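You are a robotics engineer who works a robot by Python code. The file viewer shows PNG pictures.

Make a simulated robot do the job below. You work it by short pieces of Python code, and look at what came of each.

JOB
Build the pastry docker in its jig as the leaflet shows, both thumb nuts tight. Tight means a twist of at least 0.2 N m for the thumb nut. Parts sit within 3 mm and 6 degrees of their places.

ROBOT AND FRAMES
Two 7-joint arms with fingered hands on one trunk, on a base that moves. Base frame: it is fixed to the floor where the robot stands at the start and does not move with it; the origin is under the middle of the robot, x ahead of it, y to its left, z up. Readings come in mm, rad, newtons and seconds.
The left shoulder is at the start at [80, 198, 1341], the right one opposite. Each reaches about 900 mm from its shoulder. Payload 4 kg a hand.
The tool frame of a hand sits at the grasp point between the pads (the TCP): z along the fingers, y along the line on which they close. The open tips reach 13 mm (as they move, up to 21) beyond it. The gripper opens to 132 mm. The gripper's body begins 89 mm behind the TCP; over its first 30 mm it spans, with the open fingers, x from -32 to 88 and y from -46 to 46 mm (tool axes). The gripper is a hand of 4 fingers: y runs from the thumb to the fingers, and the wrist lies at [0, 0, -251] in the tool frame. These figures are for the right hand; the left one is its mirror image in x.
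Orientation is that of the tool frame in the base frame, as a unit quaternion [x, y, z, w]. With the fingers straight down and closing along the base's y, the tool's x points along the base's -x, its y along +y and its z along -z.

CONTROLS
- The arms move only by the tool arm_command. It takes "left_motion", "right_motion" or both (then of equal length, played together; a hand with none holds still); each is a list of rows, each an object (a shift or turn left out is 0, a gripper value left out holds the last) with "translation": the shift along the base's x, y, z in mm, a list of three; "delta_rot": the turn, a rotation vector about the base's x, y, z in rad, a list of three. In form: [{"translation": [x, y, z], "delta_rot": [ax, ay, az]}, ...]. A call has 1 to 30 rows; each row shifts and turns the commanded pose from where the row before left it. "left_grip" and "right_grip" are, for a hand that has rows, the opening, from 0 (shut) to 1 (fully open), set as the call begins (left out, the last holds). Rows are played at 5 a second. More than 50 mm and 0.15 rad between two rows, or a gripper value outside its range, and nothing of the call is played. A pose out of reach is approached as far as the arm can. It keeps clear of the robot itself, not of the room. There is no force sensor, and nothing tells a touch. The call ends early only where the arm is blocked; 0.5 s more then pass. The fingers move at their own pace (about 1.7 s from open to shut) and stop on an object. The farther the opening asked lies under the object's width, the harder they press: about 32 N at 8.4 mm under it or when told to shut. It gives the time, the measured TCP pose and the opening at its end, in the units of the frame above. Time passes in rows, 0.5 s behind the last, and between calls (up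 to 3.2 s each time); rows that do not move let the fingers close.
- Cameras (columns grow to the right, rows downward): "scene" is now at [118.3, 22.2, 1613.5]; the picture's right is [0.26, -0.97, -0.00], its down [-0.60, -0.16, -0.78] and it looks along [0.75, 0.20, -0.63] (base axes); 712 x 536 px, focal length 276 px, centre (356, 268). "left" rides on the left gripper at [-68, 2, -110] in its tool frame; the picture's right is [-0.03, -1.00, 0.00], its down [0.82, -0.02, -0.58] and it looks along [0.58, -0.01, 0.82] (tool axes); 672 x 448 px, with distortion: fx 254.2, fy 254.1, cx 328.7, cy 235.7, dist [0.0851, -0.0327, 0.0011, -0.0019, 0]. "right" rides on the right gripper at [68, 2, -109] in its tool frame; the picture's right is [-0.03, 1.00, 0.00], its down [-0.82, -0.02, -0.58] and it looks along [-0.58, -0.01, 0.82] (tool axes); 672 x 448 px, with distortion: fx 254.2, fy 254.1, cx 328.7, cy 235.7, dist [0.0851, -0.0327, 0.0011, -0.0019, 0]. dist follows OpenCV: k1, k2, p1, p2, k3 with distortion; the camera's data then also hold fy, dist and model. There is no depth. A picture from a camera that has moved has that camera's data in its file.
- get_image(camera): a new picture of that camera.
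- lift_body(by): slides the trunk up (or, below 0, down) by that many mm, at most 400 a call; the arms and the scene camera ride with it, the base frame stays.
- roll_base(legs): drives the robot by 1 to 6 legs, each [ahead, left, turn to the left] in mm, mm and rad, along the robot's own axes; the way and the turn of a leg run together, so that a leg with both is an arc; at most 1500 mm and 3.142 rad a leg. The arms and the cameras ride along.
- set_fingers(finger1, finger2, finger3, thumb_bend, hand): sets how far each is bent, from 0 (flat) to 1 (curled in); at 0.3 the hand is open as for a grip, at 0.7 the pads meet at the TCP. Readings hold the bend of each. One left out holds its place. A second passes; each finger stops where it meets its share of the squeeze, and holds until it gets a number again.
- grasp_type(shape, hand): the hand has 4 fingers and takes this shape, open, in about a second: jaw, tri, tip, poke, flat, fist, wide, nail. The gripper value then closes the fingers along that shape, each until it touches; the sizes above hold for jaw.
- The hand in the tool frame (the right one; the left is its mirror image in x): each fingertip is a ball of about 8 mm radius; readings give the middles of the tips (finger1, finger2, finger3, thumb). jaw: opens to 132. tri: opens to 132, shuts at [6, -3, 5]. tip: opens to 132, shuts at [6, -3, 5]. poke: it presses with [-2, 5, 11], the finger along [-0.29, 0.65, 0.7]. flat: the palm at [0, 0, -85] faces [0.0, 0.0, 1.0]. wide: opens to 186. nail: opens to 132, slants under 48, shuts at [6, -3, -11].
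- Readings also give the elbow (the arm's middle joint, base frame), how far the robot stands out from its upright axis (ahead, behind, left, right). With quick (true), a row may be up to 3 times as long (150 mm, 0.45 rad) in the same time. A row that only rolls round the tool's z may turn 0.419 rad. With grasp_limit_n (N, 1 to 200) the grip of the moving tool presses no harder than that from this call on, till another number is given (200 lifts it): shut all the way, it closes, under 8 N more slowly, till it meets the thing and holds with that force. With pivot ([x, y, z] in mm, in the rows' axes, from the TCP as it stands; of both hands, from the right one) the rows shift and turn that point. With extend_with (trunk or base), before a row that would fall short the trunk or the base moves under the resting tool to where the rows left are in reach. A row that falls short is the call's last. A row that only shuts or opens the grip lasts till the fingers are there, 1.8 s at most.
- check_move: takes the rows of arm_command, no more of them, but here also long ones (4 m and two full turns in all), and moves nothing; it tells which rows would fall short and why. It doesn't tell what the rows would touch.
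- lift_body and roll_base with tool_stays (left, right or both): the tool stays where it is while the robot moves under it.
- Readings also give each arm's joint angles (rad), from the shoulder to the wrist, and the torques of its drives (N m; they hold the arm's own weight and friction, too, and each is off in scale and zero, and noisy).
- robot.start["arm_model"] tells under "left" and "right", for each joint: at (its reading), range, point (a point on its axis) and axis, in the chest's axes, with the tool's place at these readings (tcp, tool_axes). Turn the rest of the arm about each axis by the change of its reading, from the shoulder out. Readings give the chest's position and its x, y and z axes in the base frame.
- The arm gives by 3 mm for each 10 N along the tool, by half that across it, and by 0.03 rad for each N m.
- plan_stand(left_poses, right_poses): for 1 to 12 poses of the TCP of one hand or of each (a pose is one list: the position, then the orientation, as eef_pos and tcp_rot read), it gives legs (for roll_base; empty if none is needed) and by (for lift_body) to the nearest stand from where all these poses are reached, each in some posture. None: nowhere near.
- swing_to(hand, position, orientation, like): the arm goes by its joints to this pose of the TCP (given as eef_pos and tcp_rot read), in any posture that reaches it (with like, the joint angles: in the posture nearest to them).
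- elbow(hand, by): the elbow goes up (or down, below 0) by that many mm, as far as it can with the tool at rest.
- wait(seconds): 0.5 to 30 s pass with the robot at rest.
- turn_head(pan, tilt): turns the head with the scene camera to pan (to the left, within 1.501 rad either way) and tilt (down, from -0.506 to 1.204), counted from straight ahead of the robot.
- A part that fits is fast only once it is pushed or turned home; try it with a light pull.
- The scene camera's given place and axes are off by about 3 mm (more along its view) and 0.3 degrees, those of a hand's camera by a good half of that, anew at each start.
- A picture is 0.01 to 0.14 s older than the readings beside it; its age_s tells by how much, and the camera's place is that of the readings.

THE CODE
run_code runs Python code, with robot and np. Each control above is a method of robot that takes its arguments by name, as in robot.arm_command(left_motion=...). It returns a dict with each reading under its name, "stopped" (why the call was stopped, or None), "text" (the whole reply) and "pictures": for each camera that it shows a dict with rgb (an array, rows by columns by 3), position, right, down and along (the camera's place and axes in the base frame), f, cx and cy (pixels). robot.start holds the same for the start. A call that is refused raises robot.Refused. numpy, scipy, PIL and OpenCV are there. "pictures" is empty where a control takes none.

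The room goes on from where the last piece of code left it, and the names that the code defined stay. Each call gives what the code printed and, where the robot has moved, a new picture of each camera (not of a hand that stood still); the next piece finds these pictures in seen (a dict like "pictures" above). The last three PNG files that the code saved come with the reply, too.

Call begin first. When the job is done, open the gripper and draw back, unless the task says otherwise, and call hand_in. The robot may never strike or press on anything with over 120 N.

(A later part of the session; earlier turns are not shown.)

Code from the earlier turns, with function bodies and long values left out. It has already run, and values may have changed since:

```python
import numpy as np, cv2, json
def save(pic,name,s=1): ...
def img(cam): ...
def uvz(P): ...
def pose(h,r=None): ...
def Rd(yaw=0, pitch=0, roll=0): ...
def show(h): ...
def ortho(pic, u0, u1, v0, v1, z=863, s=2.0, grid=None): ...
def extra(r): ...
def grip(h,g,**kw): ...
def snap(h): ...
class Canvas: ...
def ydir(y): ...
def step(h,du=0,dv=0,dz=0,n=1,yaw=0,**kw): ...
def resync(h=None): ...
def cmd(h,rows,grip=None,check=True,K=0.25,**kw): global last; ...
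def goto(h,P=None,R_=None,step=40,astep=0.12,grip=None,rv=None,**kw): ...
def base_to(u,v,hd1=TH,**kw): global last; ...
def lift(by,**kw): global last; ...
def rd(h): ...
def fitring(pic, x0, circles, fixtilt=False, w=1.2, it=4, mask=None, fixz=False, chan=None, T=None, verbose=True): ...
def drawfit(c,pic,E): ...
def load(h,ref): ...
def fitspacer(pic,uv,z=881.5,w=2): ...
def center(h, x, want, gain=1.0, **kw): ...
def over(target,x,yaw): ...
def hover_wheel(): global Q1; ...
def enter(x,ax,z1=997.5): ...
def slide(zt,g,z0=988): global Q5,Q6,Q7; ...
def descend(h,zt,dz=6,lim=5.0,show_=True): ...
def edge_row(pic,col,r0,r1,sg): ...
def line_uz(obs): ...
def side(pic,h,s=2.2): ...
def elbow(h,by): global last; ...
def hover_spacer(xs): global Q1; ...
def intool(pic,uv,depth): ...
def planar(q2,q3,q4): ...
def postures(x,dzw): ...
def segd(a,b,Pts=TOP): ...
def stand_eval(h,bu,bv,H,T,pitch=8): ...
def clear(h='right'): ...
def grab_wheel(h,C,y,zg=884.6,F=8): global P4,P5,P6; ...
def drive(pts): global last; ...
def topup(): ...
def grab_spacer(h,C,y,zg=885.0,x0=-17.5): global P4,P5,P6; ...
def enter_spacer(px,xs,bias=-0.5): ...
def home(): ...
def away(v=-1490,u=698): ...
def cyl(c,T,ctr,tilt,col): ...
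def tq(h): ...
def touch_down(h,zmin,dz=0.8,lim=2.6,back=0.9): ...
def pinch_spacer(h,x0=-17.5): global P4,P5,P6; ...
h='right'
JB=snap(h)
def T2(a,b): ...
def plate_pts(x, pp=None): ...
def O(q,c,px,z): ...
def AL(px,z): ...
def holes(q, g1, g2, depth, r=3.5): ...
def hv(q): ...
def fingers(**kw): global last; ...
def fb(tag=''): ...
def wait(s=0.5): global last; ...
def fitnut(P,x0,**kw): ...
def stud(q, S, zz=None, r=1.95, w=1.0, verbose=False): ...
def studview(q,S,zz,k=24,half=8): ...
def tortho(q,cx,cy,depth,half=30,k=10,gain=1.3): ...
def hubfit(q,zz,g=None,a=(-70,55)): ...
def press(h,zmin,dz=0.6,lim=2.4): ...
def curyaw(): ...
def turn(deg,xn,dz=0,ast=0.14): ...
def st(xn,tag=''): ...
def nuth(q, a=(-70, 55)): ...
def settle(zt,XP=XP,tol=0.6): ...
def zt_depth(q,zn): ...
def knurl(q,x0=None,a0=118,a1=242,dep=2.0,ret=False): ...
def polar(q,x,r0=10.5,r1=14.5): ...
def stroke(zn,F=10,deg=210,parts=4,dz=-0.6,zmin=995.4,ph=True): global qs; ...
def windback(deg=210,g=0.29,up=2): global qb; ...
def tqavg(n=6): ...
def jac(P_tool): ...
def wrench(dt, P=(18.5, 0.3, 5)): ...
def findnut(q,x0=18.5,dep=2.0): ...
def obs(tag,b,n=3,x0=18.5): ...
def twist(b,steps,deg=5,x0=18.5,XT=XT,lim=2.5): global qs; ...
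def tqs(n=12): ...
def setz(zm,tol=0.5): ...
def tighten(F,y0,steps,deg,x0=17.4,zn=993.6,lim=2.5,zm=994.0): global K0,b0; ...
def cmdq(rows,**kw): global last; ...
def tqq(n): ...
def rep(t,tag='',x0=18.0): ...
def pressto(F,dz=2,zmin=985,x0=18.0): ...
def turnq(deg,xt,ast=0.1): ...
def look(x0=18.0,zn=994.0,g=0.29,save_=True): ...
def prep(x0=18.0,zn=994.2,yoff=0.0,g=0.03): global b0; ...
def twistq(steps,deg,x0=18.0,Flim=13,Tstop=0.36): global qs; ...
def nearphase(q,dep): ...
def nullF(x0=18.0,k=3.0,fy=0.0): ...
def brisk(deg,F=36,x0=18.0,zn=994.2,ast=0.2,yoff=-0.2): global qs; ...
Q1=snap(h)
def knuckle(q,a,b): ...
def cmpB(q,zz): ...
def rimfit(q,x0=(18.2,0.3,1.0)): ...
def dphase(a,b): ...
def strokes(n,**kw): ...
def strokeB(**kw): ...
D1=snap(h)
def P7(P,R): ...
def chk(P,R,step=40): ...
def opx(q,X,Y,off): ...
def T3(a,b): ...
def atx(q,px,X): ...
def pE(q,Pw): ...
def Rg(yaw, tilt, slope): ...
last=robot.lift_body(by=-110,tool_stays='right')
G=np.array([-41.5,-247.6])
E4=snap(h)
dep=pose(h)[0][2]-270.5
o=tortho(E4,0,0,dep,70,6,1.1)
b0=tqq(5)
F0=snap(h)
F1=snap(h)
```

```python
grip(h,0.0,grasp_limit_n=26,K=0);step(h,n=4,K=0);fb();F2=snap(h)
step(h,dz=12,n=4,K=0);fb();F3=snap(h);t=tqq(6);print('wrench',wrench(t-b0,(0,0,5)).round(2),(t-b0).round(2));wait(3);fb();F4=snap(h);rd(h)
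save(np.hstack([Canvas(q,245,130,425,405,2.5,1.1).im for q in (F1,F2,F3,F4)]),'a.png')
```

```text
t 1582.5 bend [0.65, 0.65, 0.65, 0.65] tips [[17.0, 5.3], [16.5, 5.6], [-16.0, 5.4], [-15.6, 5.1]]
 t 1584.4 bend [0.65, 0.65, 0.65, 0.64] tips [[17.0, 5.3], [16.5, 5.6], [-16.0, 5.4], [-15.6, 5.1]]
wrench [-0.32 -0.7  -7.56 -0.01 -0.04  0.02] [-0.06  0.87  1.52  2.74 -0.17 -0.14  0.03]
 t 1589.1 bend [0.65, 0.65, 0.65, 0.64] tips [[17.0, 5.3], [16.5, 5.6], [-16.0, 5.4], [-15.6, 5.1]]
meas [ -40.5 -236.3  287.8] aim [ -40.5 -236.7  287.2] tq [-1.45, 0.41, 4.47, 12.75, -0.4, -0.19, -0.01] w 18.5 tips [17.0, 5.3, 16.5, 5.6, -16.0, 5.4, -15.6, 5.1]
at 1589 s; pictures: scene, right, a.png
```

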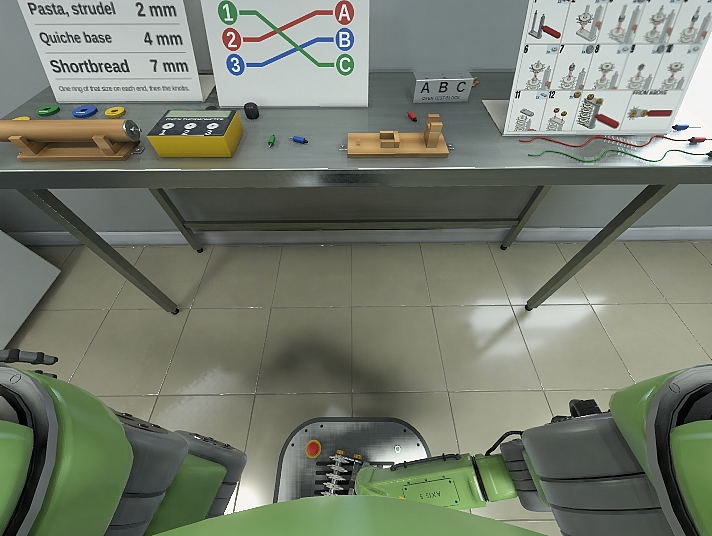

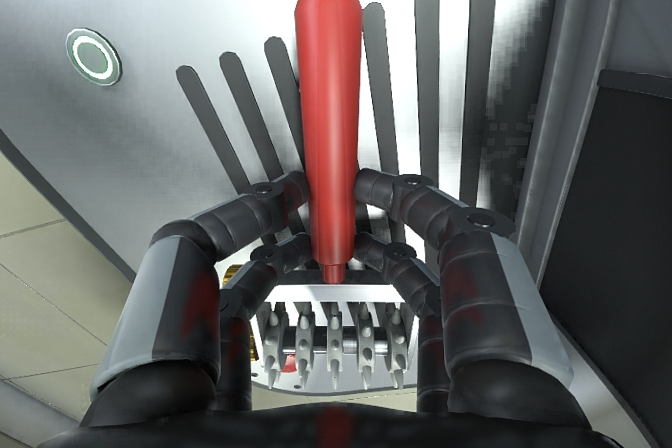

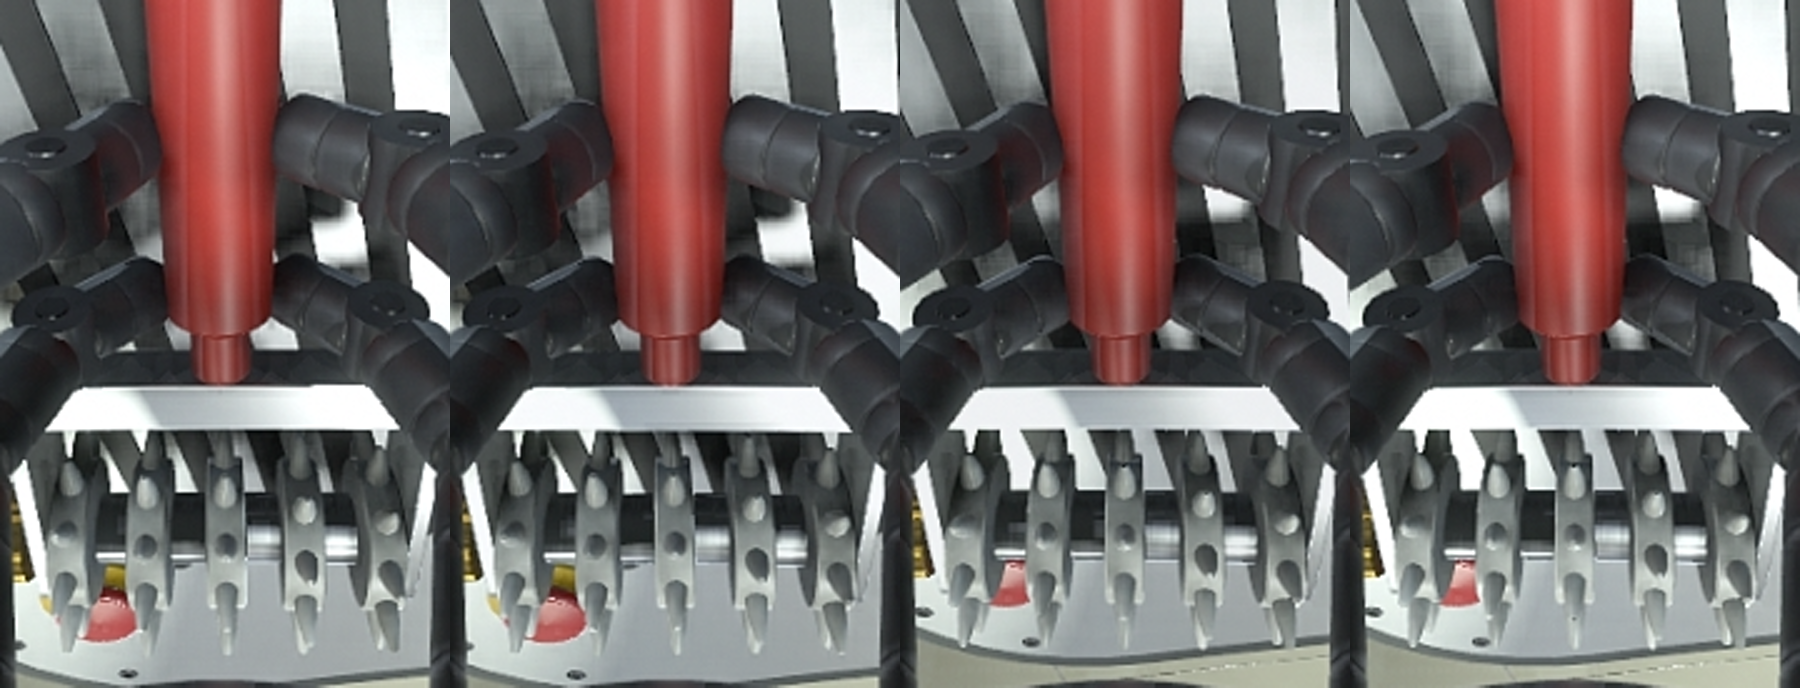

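```python
goto(h,(-20,-245,330),step=8);goto(h,(60,-280,380),step=12);fb();F5=snap(h)
lift(200);resync(h);lift(last['trunk travel left (down, up)'][1]-5);resync(h);show(h);F6=snap(h)
save(np.hstack([Canvas(q,245,130,425,405,2.5,1.1).im for q in (F4,F5,F6)]),'a.png')
```

```text
t 1593.2 bend [0.65, 0.65, 0.65, 0.65] tips [[17.0, 5.3], [16.5, 5.6], [-16.0, 5.4], [-15.6, 5.1]]
right uvz [  60.5 -277.7  806.6] yaw 76.2 zax [ 0.001 -0.004 -1.   ] grip 18.5 q [-1.007, -0.771, 0.333, 1.869, 2.613, 1.717, 0.712] chest [ -94. -198. 1424.]
at 1601 s; pictures: scene, right, left, a.png
```

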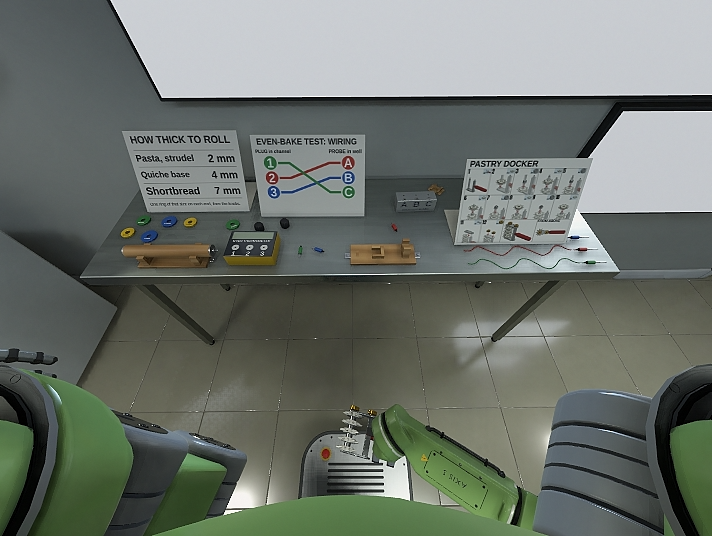

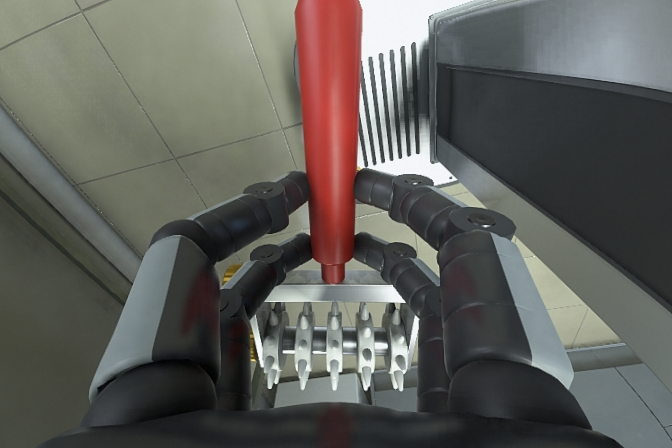

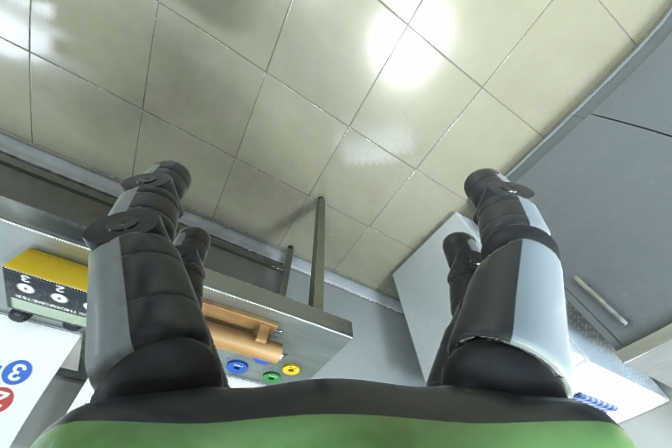

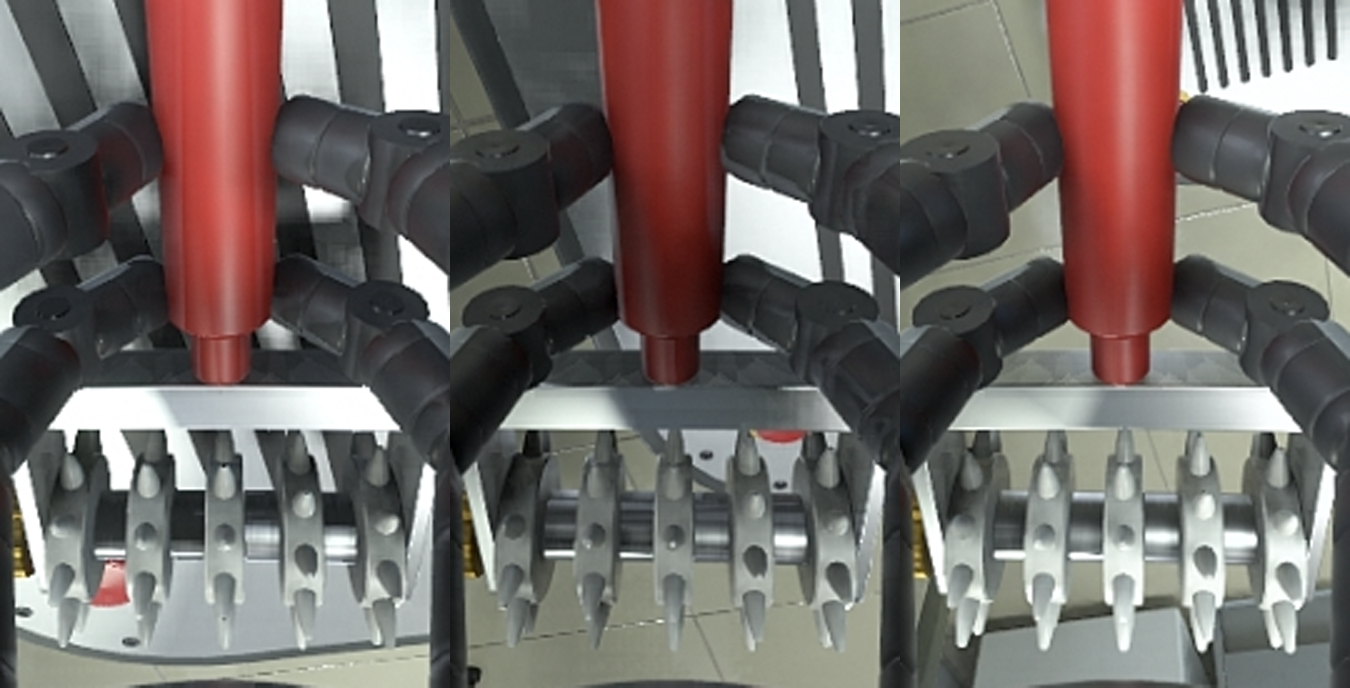

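```python
goto(h,(250,-290,880),Rd(90),step=15);goto(h,(370,-250,1020),Rd(90),step=15);show(h);fb()
drive([(200,-200,0)]);show(h)
goto(h,(760,-214,1010),Rd(90),step=12);step(h,n=1);F7=snap(h)
S=img('scene');Canvas(S,250,200,480,340,5,1.2).save('a.png');print(chk((760,-225,895),Rg(90,22,0))[:300])
```

```text
right uvz [ 371.6 -250.8 1019.3] yaw 89.9 zax [-0.     0.004 -1.   ] grip 18.5 q [-0.365, -0.175, 1.021, 1.162, 2.014, 2.683, -0.777] chest [ -92. -195. 1426.]
 t 1607.2 bend [0.65, 0.65, 0.65, 0.65] tips [[17.0, 5.3], [16.5, 5.6], [-16.0, 5.4], [-15.6, 5.1]]
base 201 -196 H -0.8 t 1611
right uvz [ 670.5 -251.3 1019.3] yaw 89.9 zax [ 0.002  0.005 -1.   ] grip 18.5 q [-0.365, -0.176, 1.023, 1.164, 2.014, 2.683, -0.778] chest [ 208. -196. 1423.]
right hand would fall short: row 4 (row 4: the arm is stretched; short by 15.0 mm and 0.052 rad; the last pose is in reach with the trunk moved by -50.0 mm; with extend_with the robot looks for a place from which the rows are in reach)
right fingertips at the last pose, as now bent (base frame): [[7
at 1614 s; pictures: scene, right, left, a.png
```

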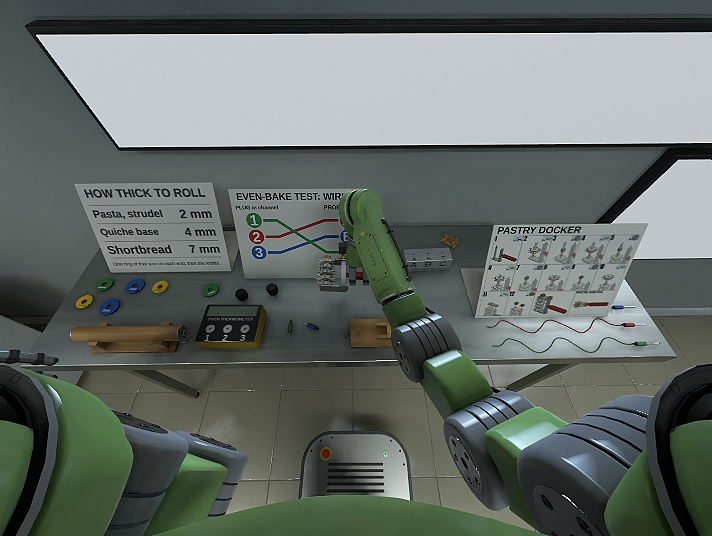

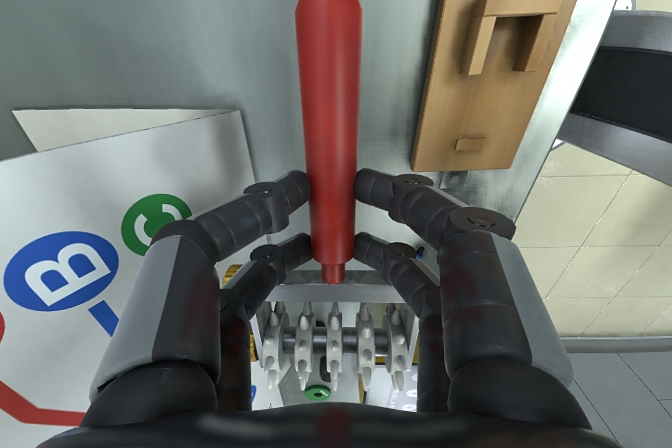

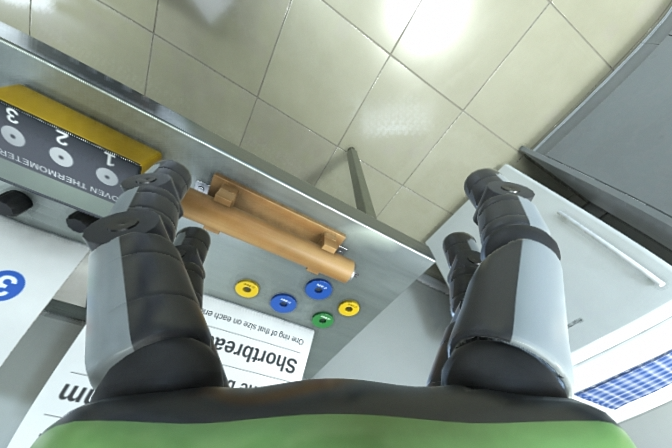

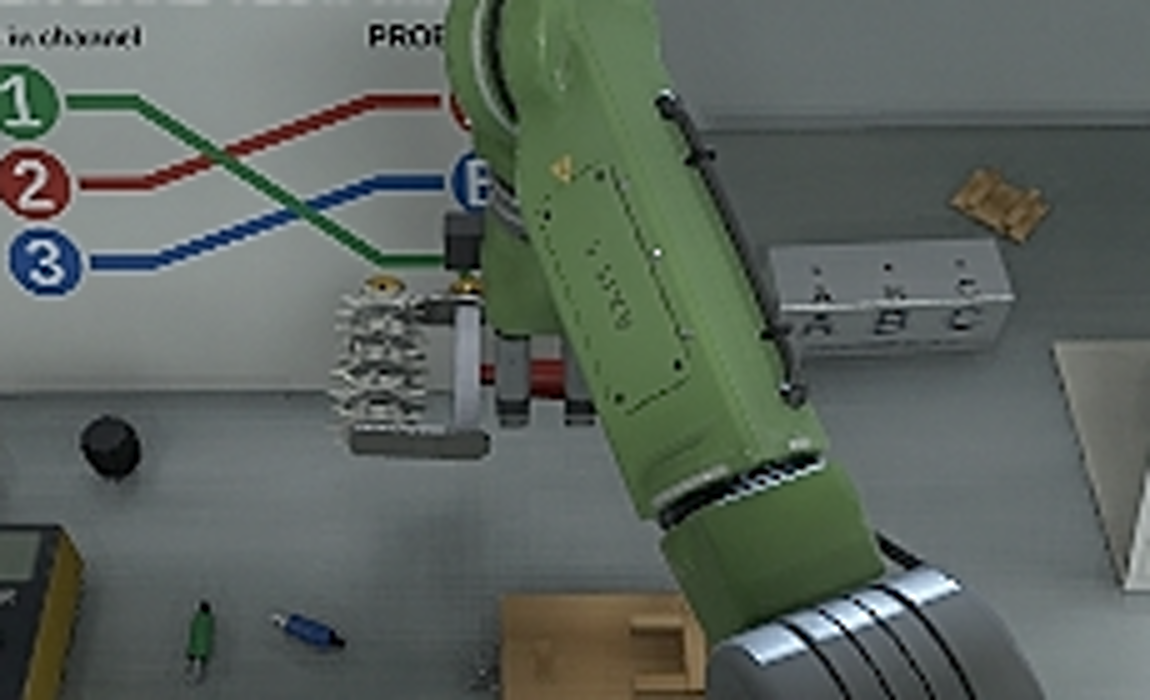

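```python
last=robot.wait(seconds=0.5)
show(h);rd(h)
s_=img('scene');save(s_,'a.png',2)
q=snap(h);save(q,'b.png',2)
```

```text
right uvz [ 758.3 -214.6 1011.6] yaw 89.9 zax [ 0.002  0.005 -1.   ] grip 18.5 q [-0.375, 0.284, 0.688, 0.925, 2.22, 2.423, -0.56] chest [ 208. -196. 1427.]
meas [ 758.3 -214.6 1011.6] aim [ 759.2 -214.3 1010.8] tq [-1.86, 14.51, 12.62, 14.13, 0.02, 0.04, -0.02] w 18.5 tips [17.0, 5.3, 16.5, 5.6, -16.0, 5.4, -15.6, 5.1]
at 1615 s; pictures: scene, a.png, b.png
```

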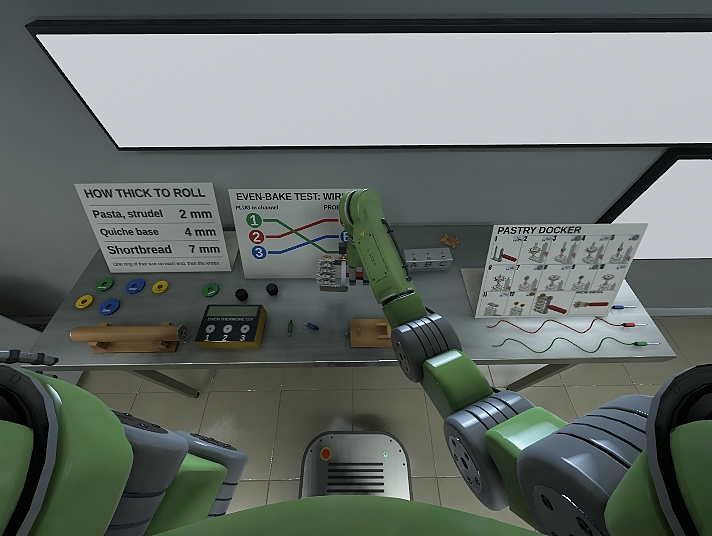

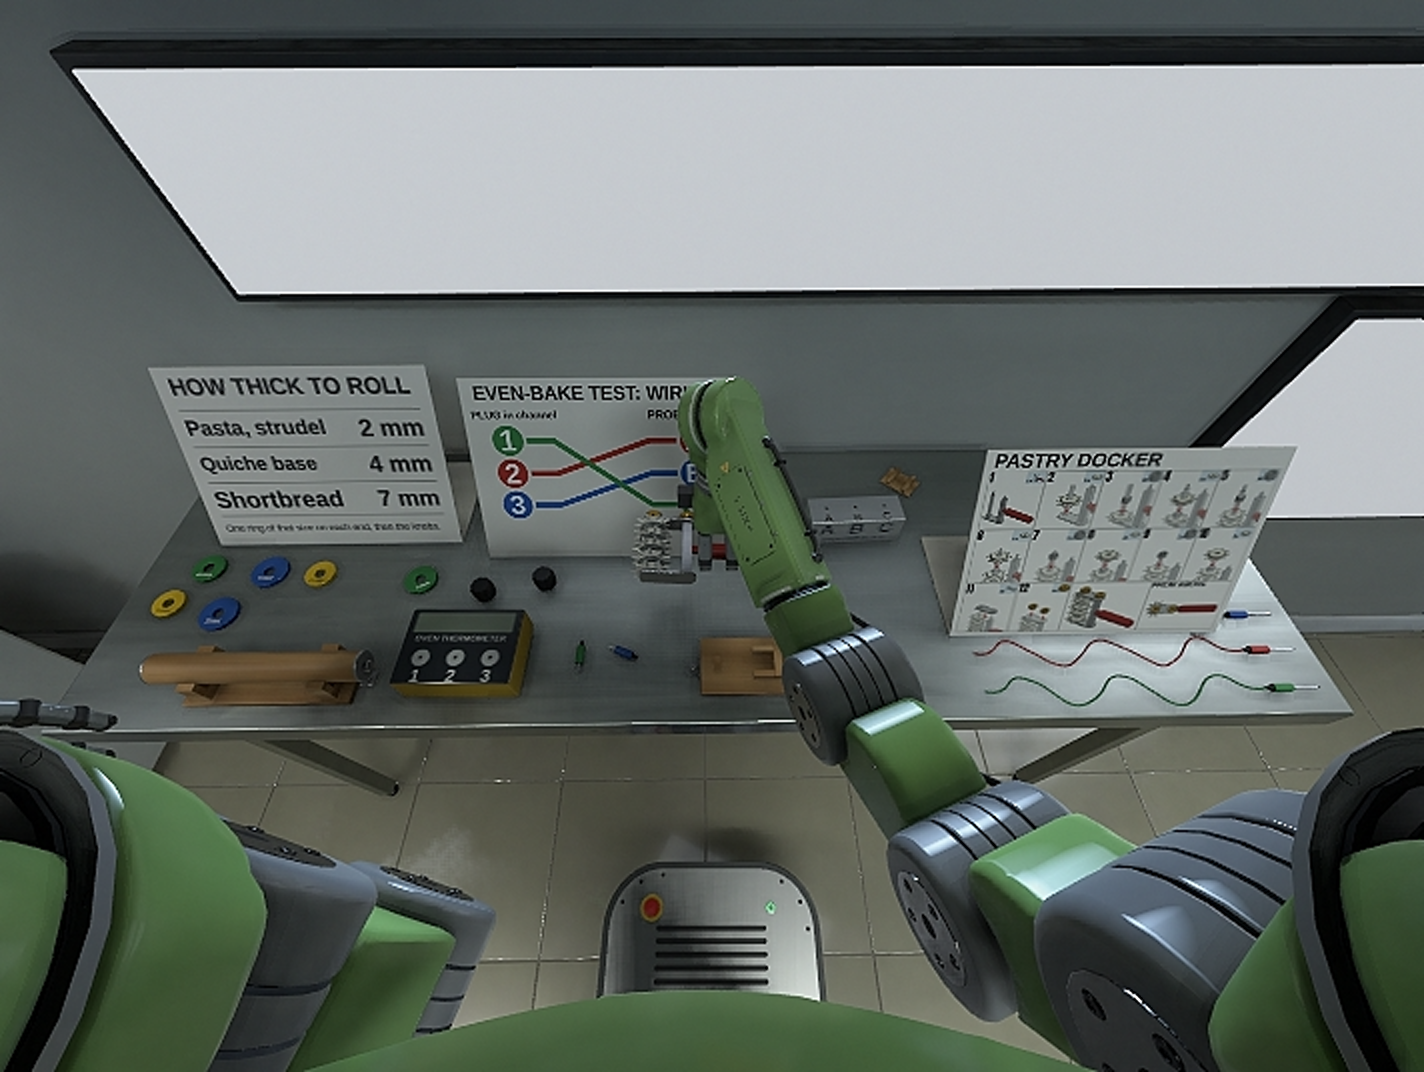

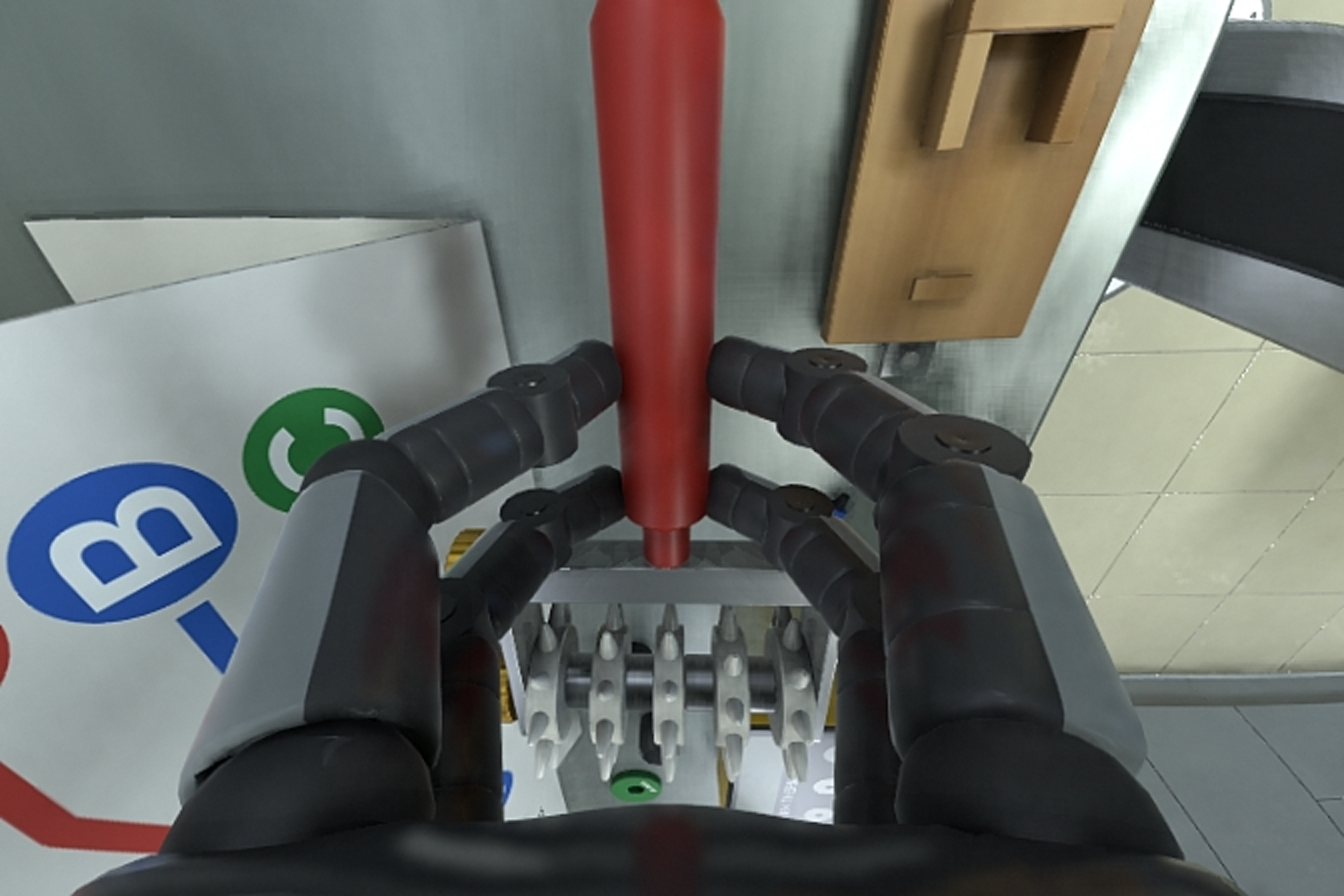

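```python
resync(h)
goto(h,(760,-214,950),Rd(90),step=12)
goto(h,(760,-214,905),Rd(90),step=8)
show(h);rd(h)
q=snap(h);save(q,'b.png',2)
```

```text
right uvz [ 757.9 -215.1  903.1] yaw 89.9 zax [-0.003 -0.004 -1.   ] grip 18.5 q [-0.377, 0.375, 0.377, 0.885, 2.475, 2.007, -0.3] chest [ 208. -196. 1427.]
meas [ 757.9 -215.1  903.1] aim [ 759.5 -214.3  904.5] tq [-1.68, 14.86, 11.19, 14.36, 0.0, 0.07, -0.08] w 18.5 tips [17.0, 5.3, 16.5, 5.6, -16.0, 5.4, -15.6, 5.1]
at 1618 s; pictures: scene, right, b.png
```

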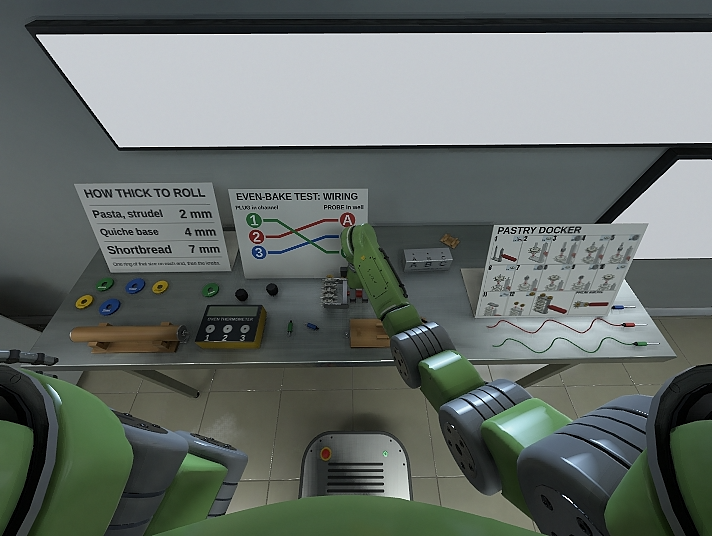

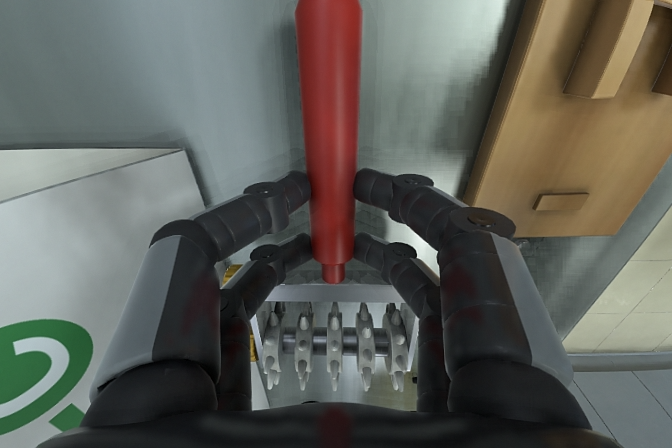

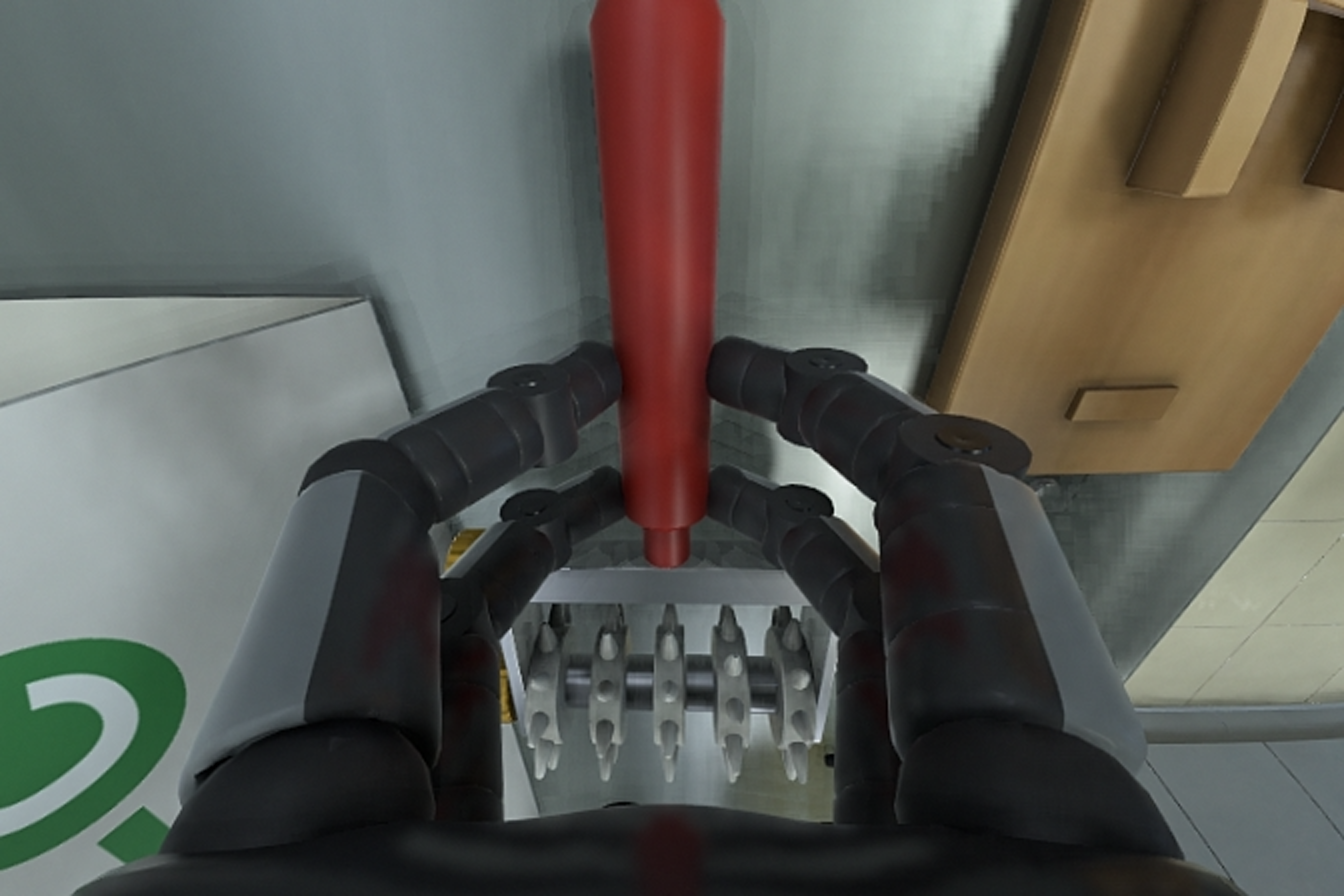

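```python
for i in range(14):
    step(h,dz=-1.0,K=0);rd(h)
    if i>=3 and last['right_joint torques'][3]<12.3: break
q=snap(h);save(q,'b.png',2)
```

```text
meas [ 759.5 -214.5  902.8] aim [ 759.5 -214.3  903.5] tq [-1.81, 15.22, 11.56, 13.91, 0.11, -0.08, -0.08] w 18.5 tips [17.0, 5.3, 16.5, 5.6, -16.0, 5.4, -15.6, 5.1]
meas [ 761.  -214.7  901.7] aim [ 759.5 -214.3  902.5] tq [-1.28, 15.25, 11.25, 13.28, 0.13, -0.11, -0.11] w 18.5 tips [17.0, 5.3, 16.5, 5.6, -16.0, 5.4, -15.6, 5.1]
meas [ 759.4 -215.4  900.5] aim [ 759.5 -214.3  901.5] tq [-1.39, 14.2, 11.9, 14.54, 0.14, -0.14, -0.08] w 18.5 tips [17.0, 5.3, 16.5, 5.6, -16.0, 5.4, -15.6, 5.1]
meas [ 759.6 -214.2  899.1] aim [ 759.5 -214.3  900.5] tq [-1.66, 15.16, 11.61, 14.3, 0.19, -0.11, 0.03] w 18.5 tips [17.0, 5.3, 16.5, 5.6, -16.0, 5.4, -15.6, 5.1]
meas [ 759.8 -215.2  897.6] aim [ 759.5 -214.3  899.5] tq [-1.74, 15.44, 11.05, 13.07, 0.08, -0.21, -0.03] w 18.5 tips [17.0, 5.3, 16.5, 5.6, -16.0, 5.4, -15.6, 5.1]
meas [ 759.8 -215.   896.6] aim [ 759.5 -214.3  898.5] tq [-0.95, 14.88, 11.41, 14.11, 0.11, -0.21, -0.02] w 18.5 tips [17.0, 5.3, 16.5, 5.6, -16.0, 5.4, -15.6, 5.1]
meas [ 760.  -214.9  896.7] aim [ 759.5 -214.3  897.5] tq [-1.97, 14.6, 11.63, 14.83, -0.02, -0.08, -0.15] w 18.5 tips [17.0, 5.3, 16.5, 5.6, -16.0, 5.4, -15.6, 5.1]
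meas [ 761.3 -215.   896.7] aim [ 759.5 -214.3  896.5] tq [-1.42, 15.21, 10.97, 13.95, 0.09, -0.12, -0.1] w 18.5 tips [17.0, 5.3, 16.5, 5.6, -16.0, 5.4, -15.6, 5.1]
meas [ 760.5 -214.4  895.6] aim [ 759.5 -214.3  895.5] tq [-1.45, 15.68, 11.32, 12.98, 0.18, -0.22, -0.01] w 18.5 tips [17.0, 5.3, 16.5, 5.6, -16.0, 5.4, -15.6, 5.1]
meas [ 760.9 -214.1  895.3] aim [ 759.5 -214.3  894.5] tq [-1.8, 14.28, 10.96, 12.39, 0.07, -0.18, -0.13] w 18.5 tips [17.0, 5.3, 16.5, 5.6, -16.0, 5.4, -15.6, 5.1]
meas [ 760.4 -214.1  895.1] aim [ 759.5 -214.3  893.5] tq [-2.15, 13.09, 9.6, 12.33, 0.13, 0.08, -0.01] w 18.6 tips [17.0, 5.3, 16.5, 5.6, -16.0, 5.4, -15.6, 5.1]
meas [ 761.3 -214.6  894.7] aim [ 759.5 -214.3  892.5] tq [-0.99, 11.7, 8.81, 10.83, 0.26, 0.31, -0.01] w 18.6 tips [17.0, 5.3, 16.5, 5.6, -16.0, 5.4, -15.6, 5.1]
at 1624 s; pictures: scene, right, b.png
```

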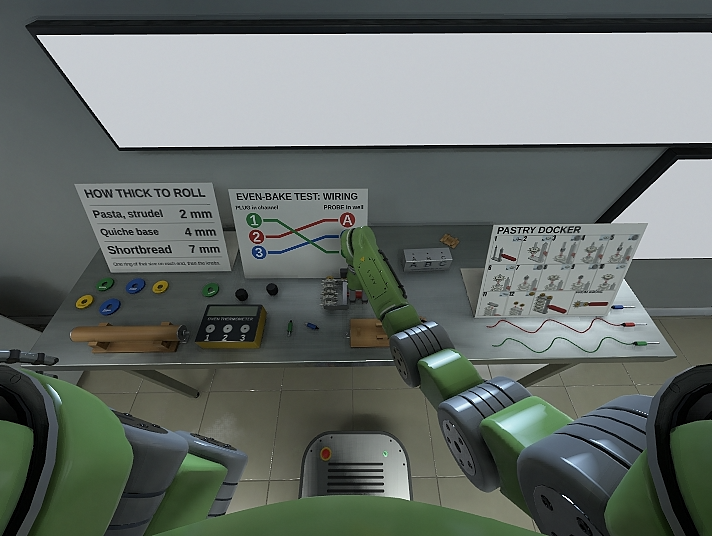

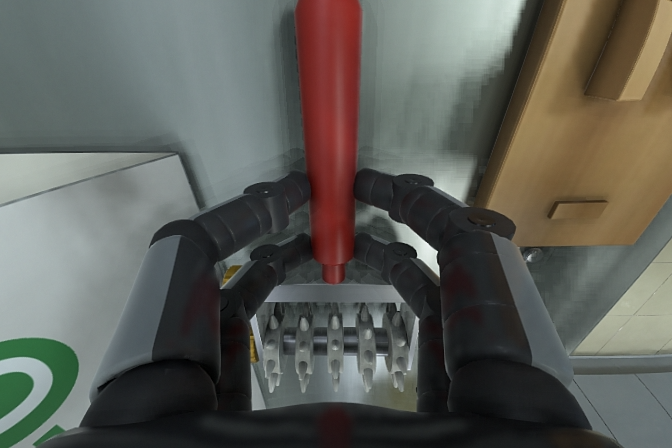

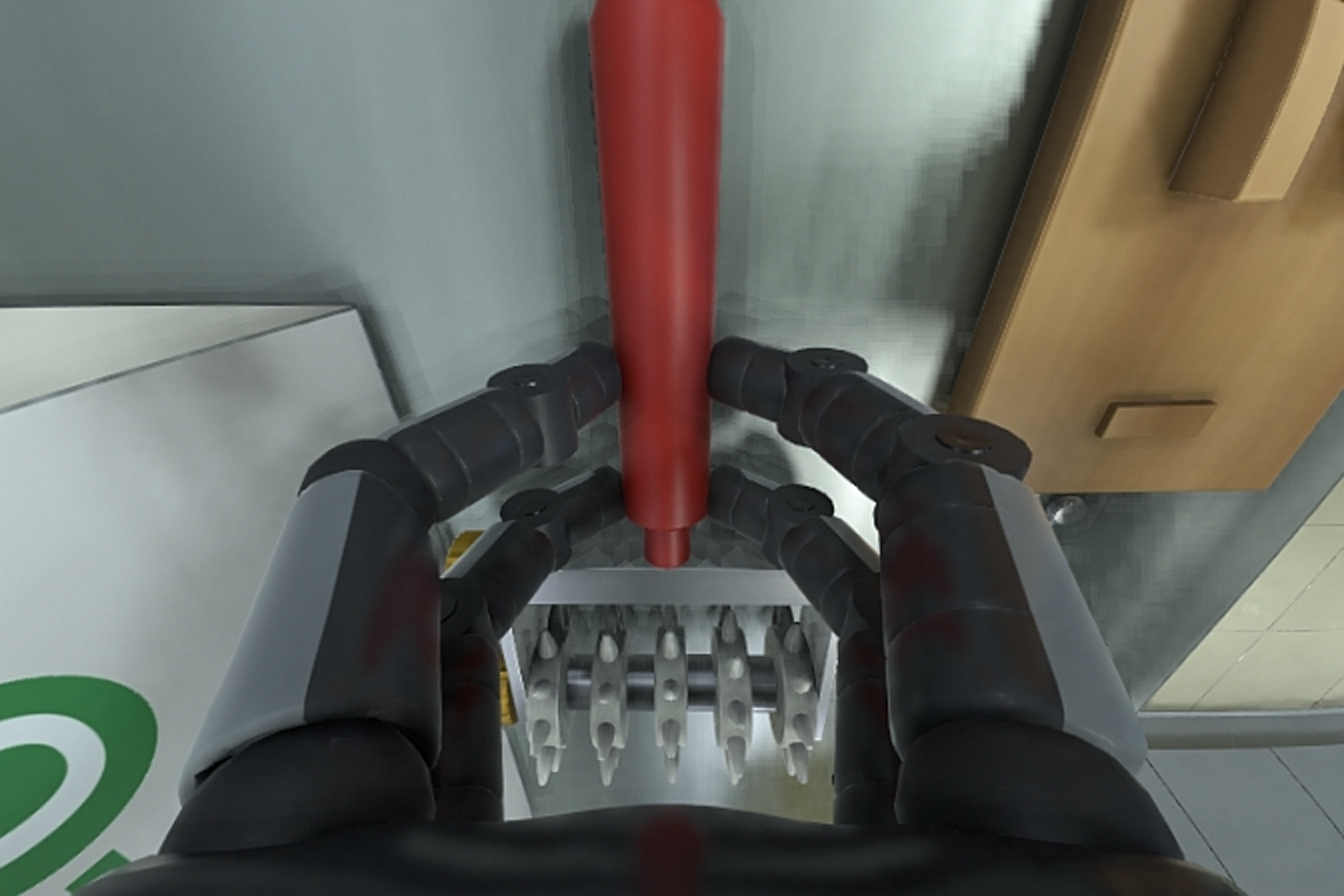

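```python
grip(h,0.30,grasp_limit_n=26);rd(h)
last=robot.wait(seconds=1.0)
rd(h)
q=snap(h);save(q,'b.png',2);qA=q
```

```text
meas [ 759.2 -214.2  893.6] aim [ 759.4 -214.3  892.8] tq [-1.76, 12.87, 9.09, 11.08, -0.07, -0.17, -0.09] w 39.8 tips [28.4, 5.0, 27.2, 4.4, -27.1, 4.9, -28.0, 5.4]
meas [ 759.7 -214.1  893.3] aim [ 759.4 -214.3  892.8] tq [-1.54, 12.73, 9.23, 10.93, -0.31, -0.12, -0.1] w 40.0 tips [28.4, 5.0, 28.0, 4.8, -27.6, 4.9, -28.0, 5.4]
at 1627 s; pictures: scene, right, b.png
```

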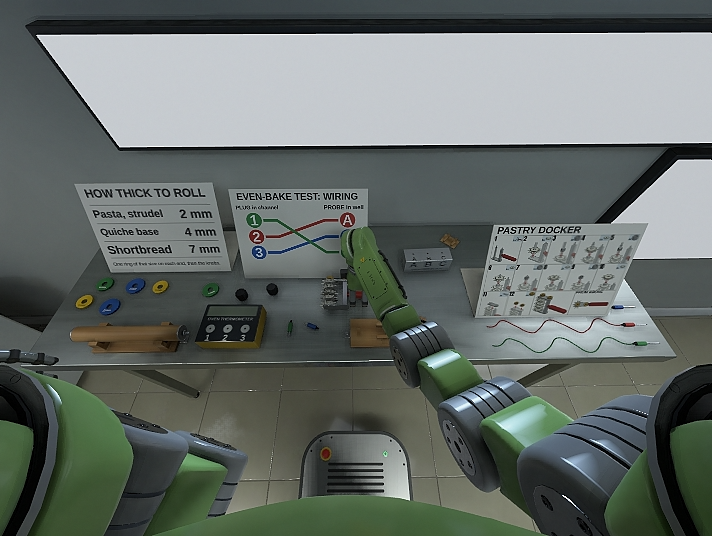

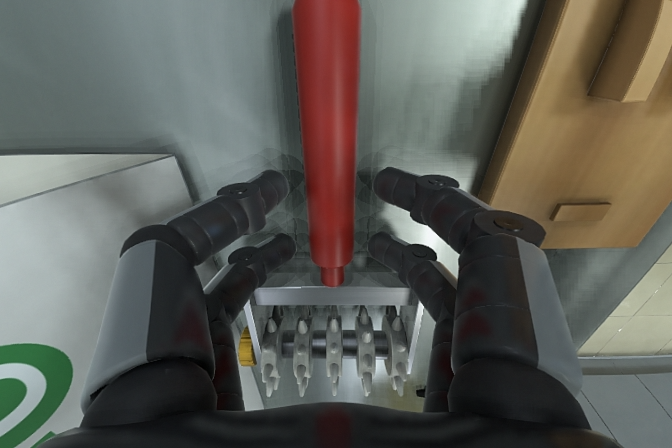

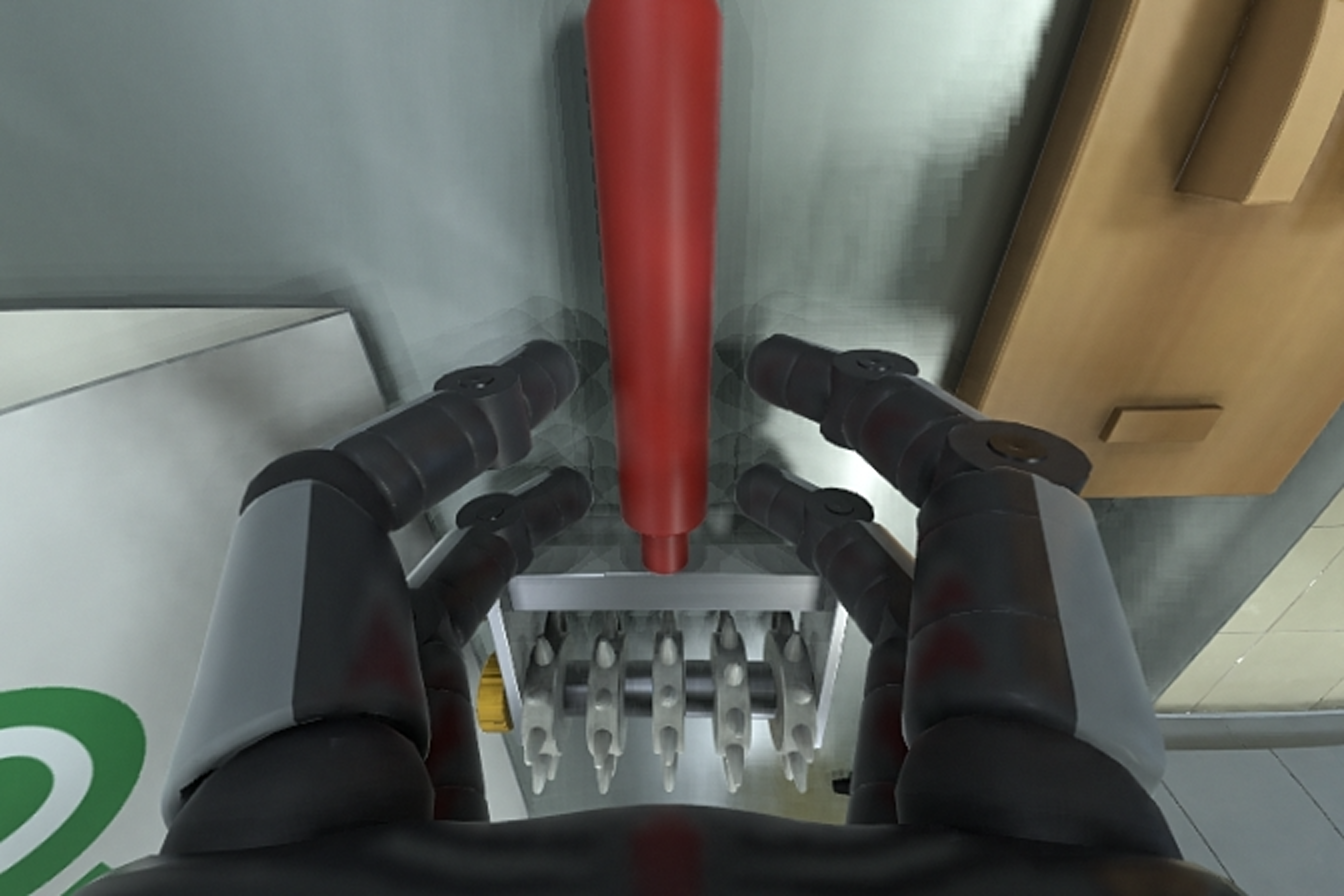

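```python
goto(h,(760,-214,935),Rd(90),step=12)
qB=snap(h);save(qB,'a.png',2)
goto(h,(760,-190,965),Rd(90),step=20,grip=0.8)
last=robot.wait(seconds=1.0)
qC=snap(h);save(qC,'b.png',2)
show(h)
o=ortho(qC,660,860,-340,-60,z=890,s=4,grid=20);save(o,'c.png')
```

```text
right uvz [ 762.3 -191.7  965.2] yaw 89.9 zax [ 0.001 -0.006 -1.   ] grip 105.1 q [-0.419, 0.379, 0.499, 0.895, 2.353, 2.215, -0.38] chest [ 207. -196. 1427.]
at 1630 s; pictures: scene, right, a.png, b.png, c.png
```

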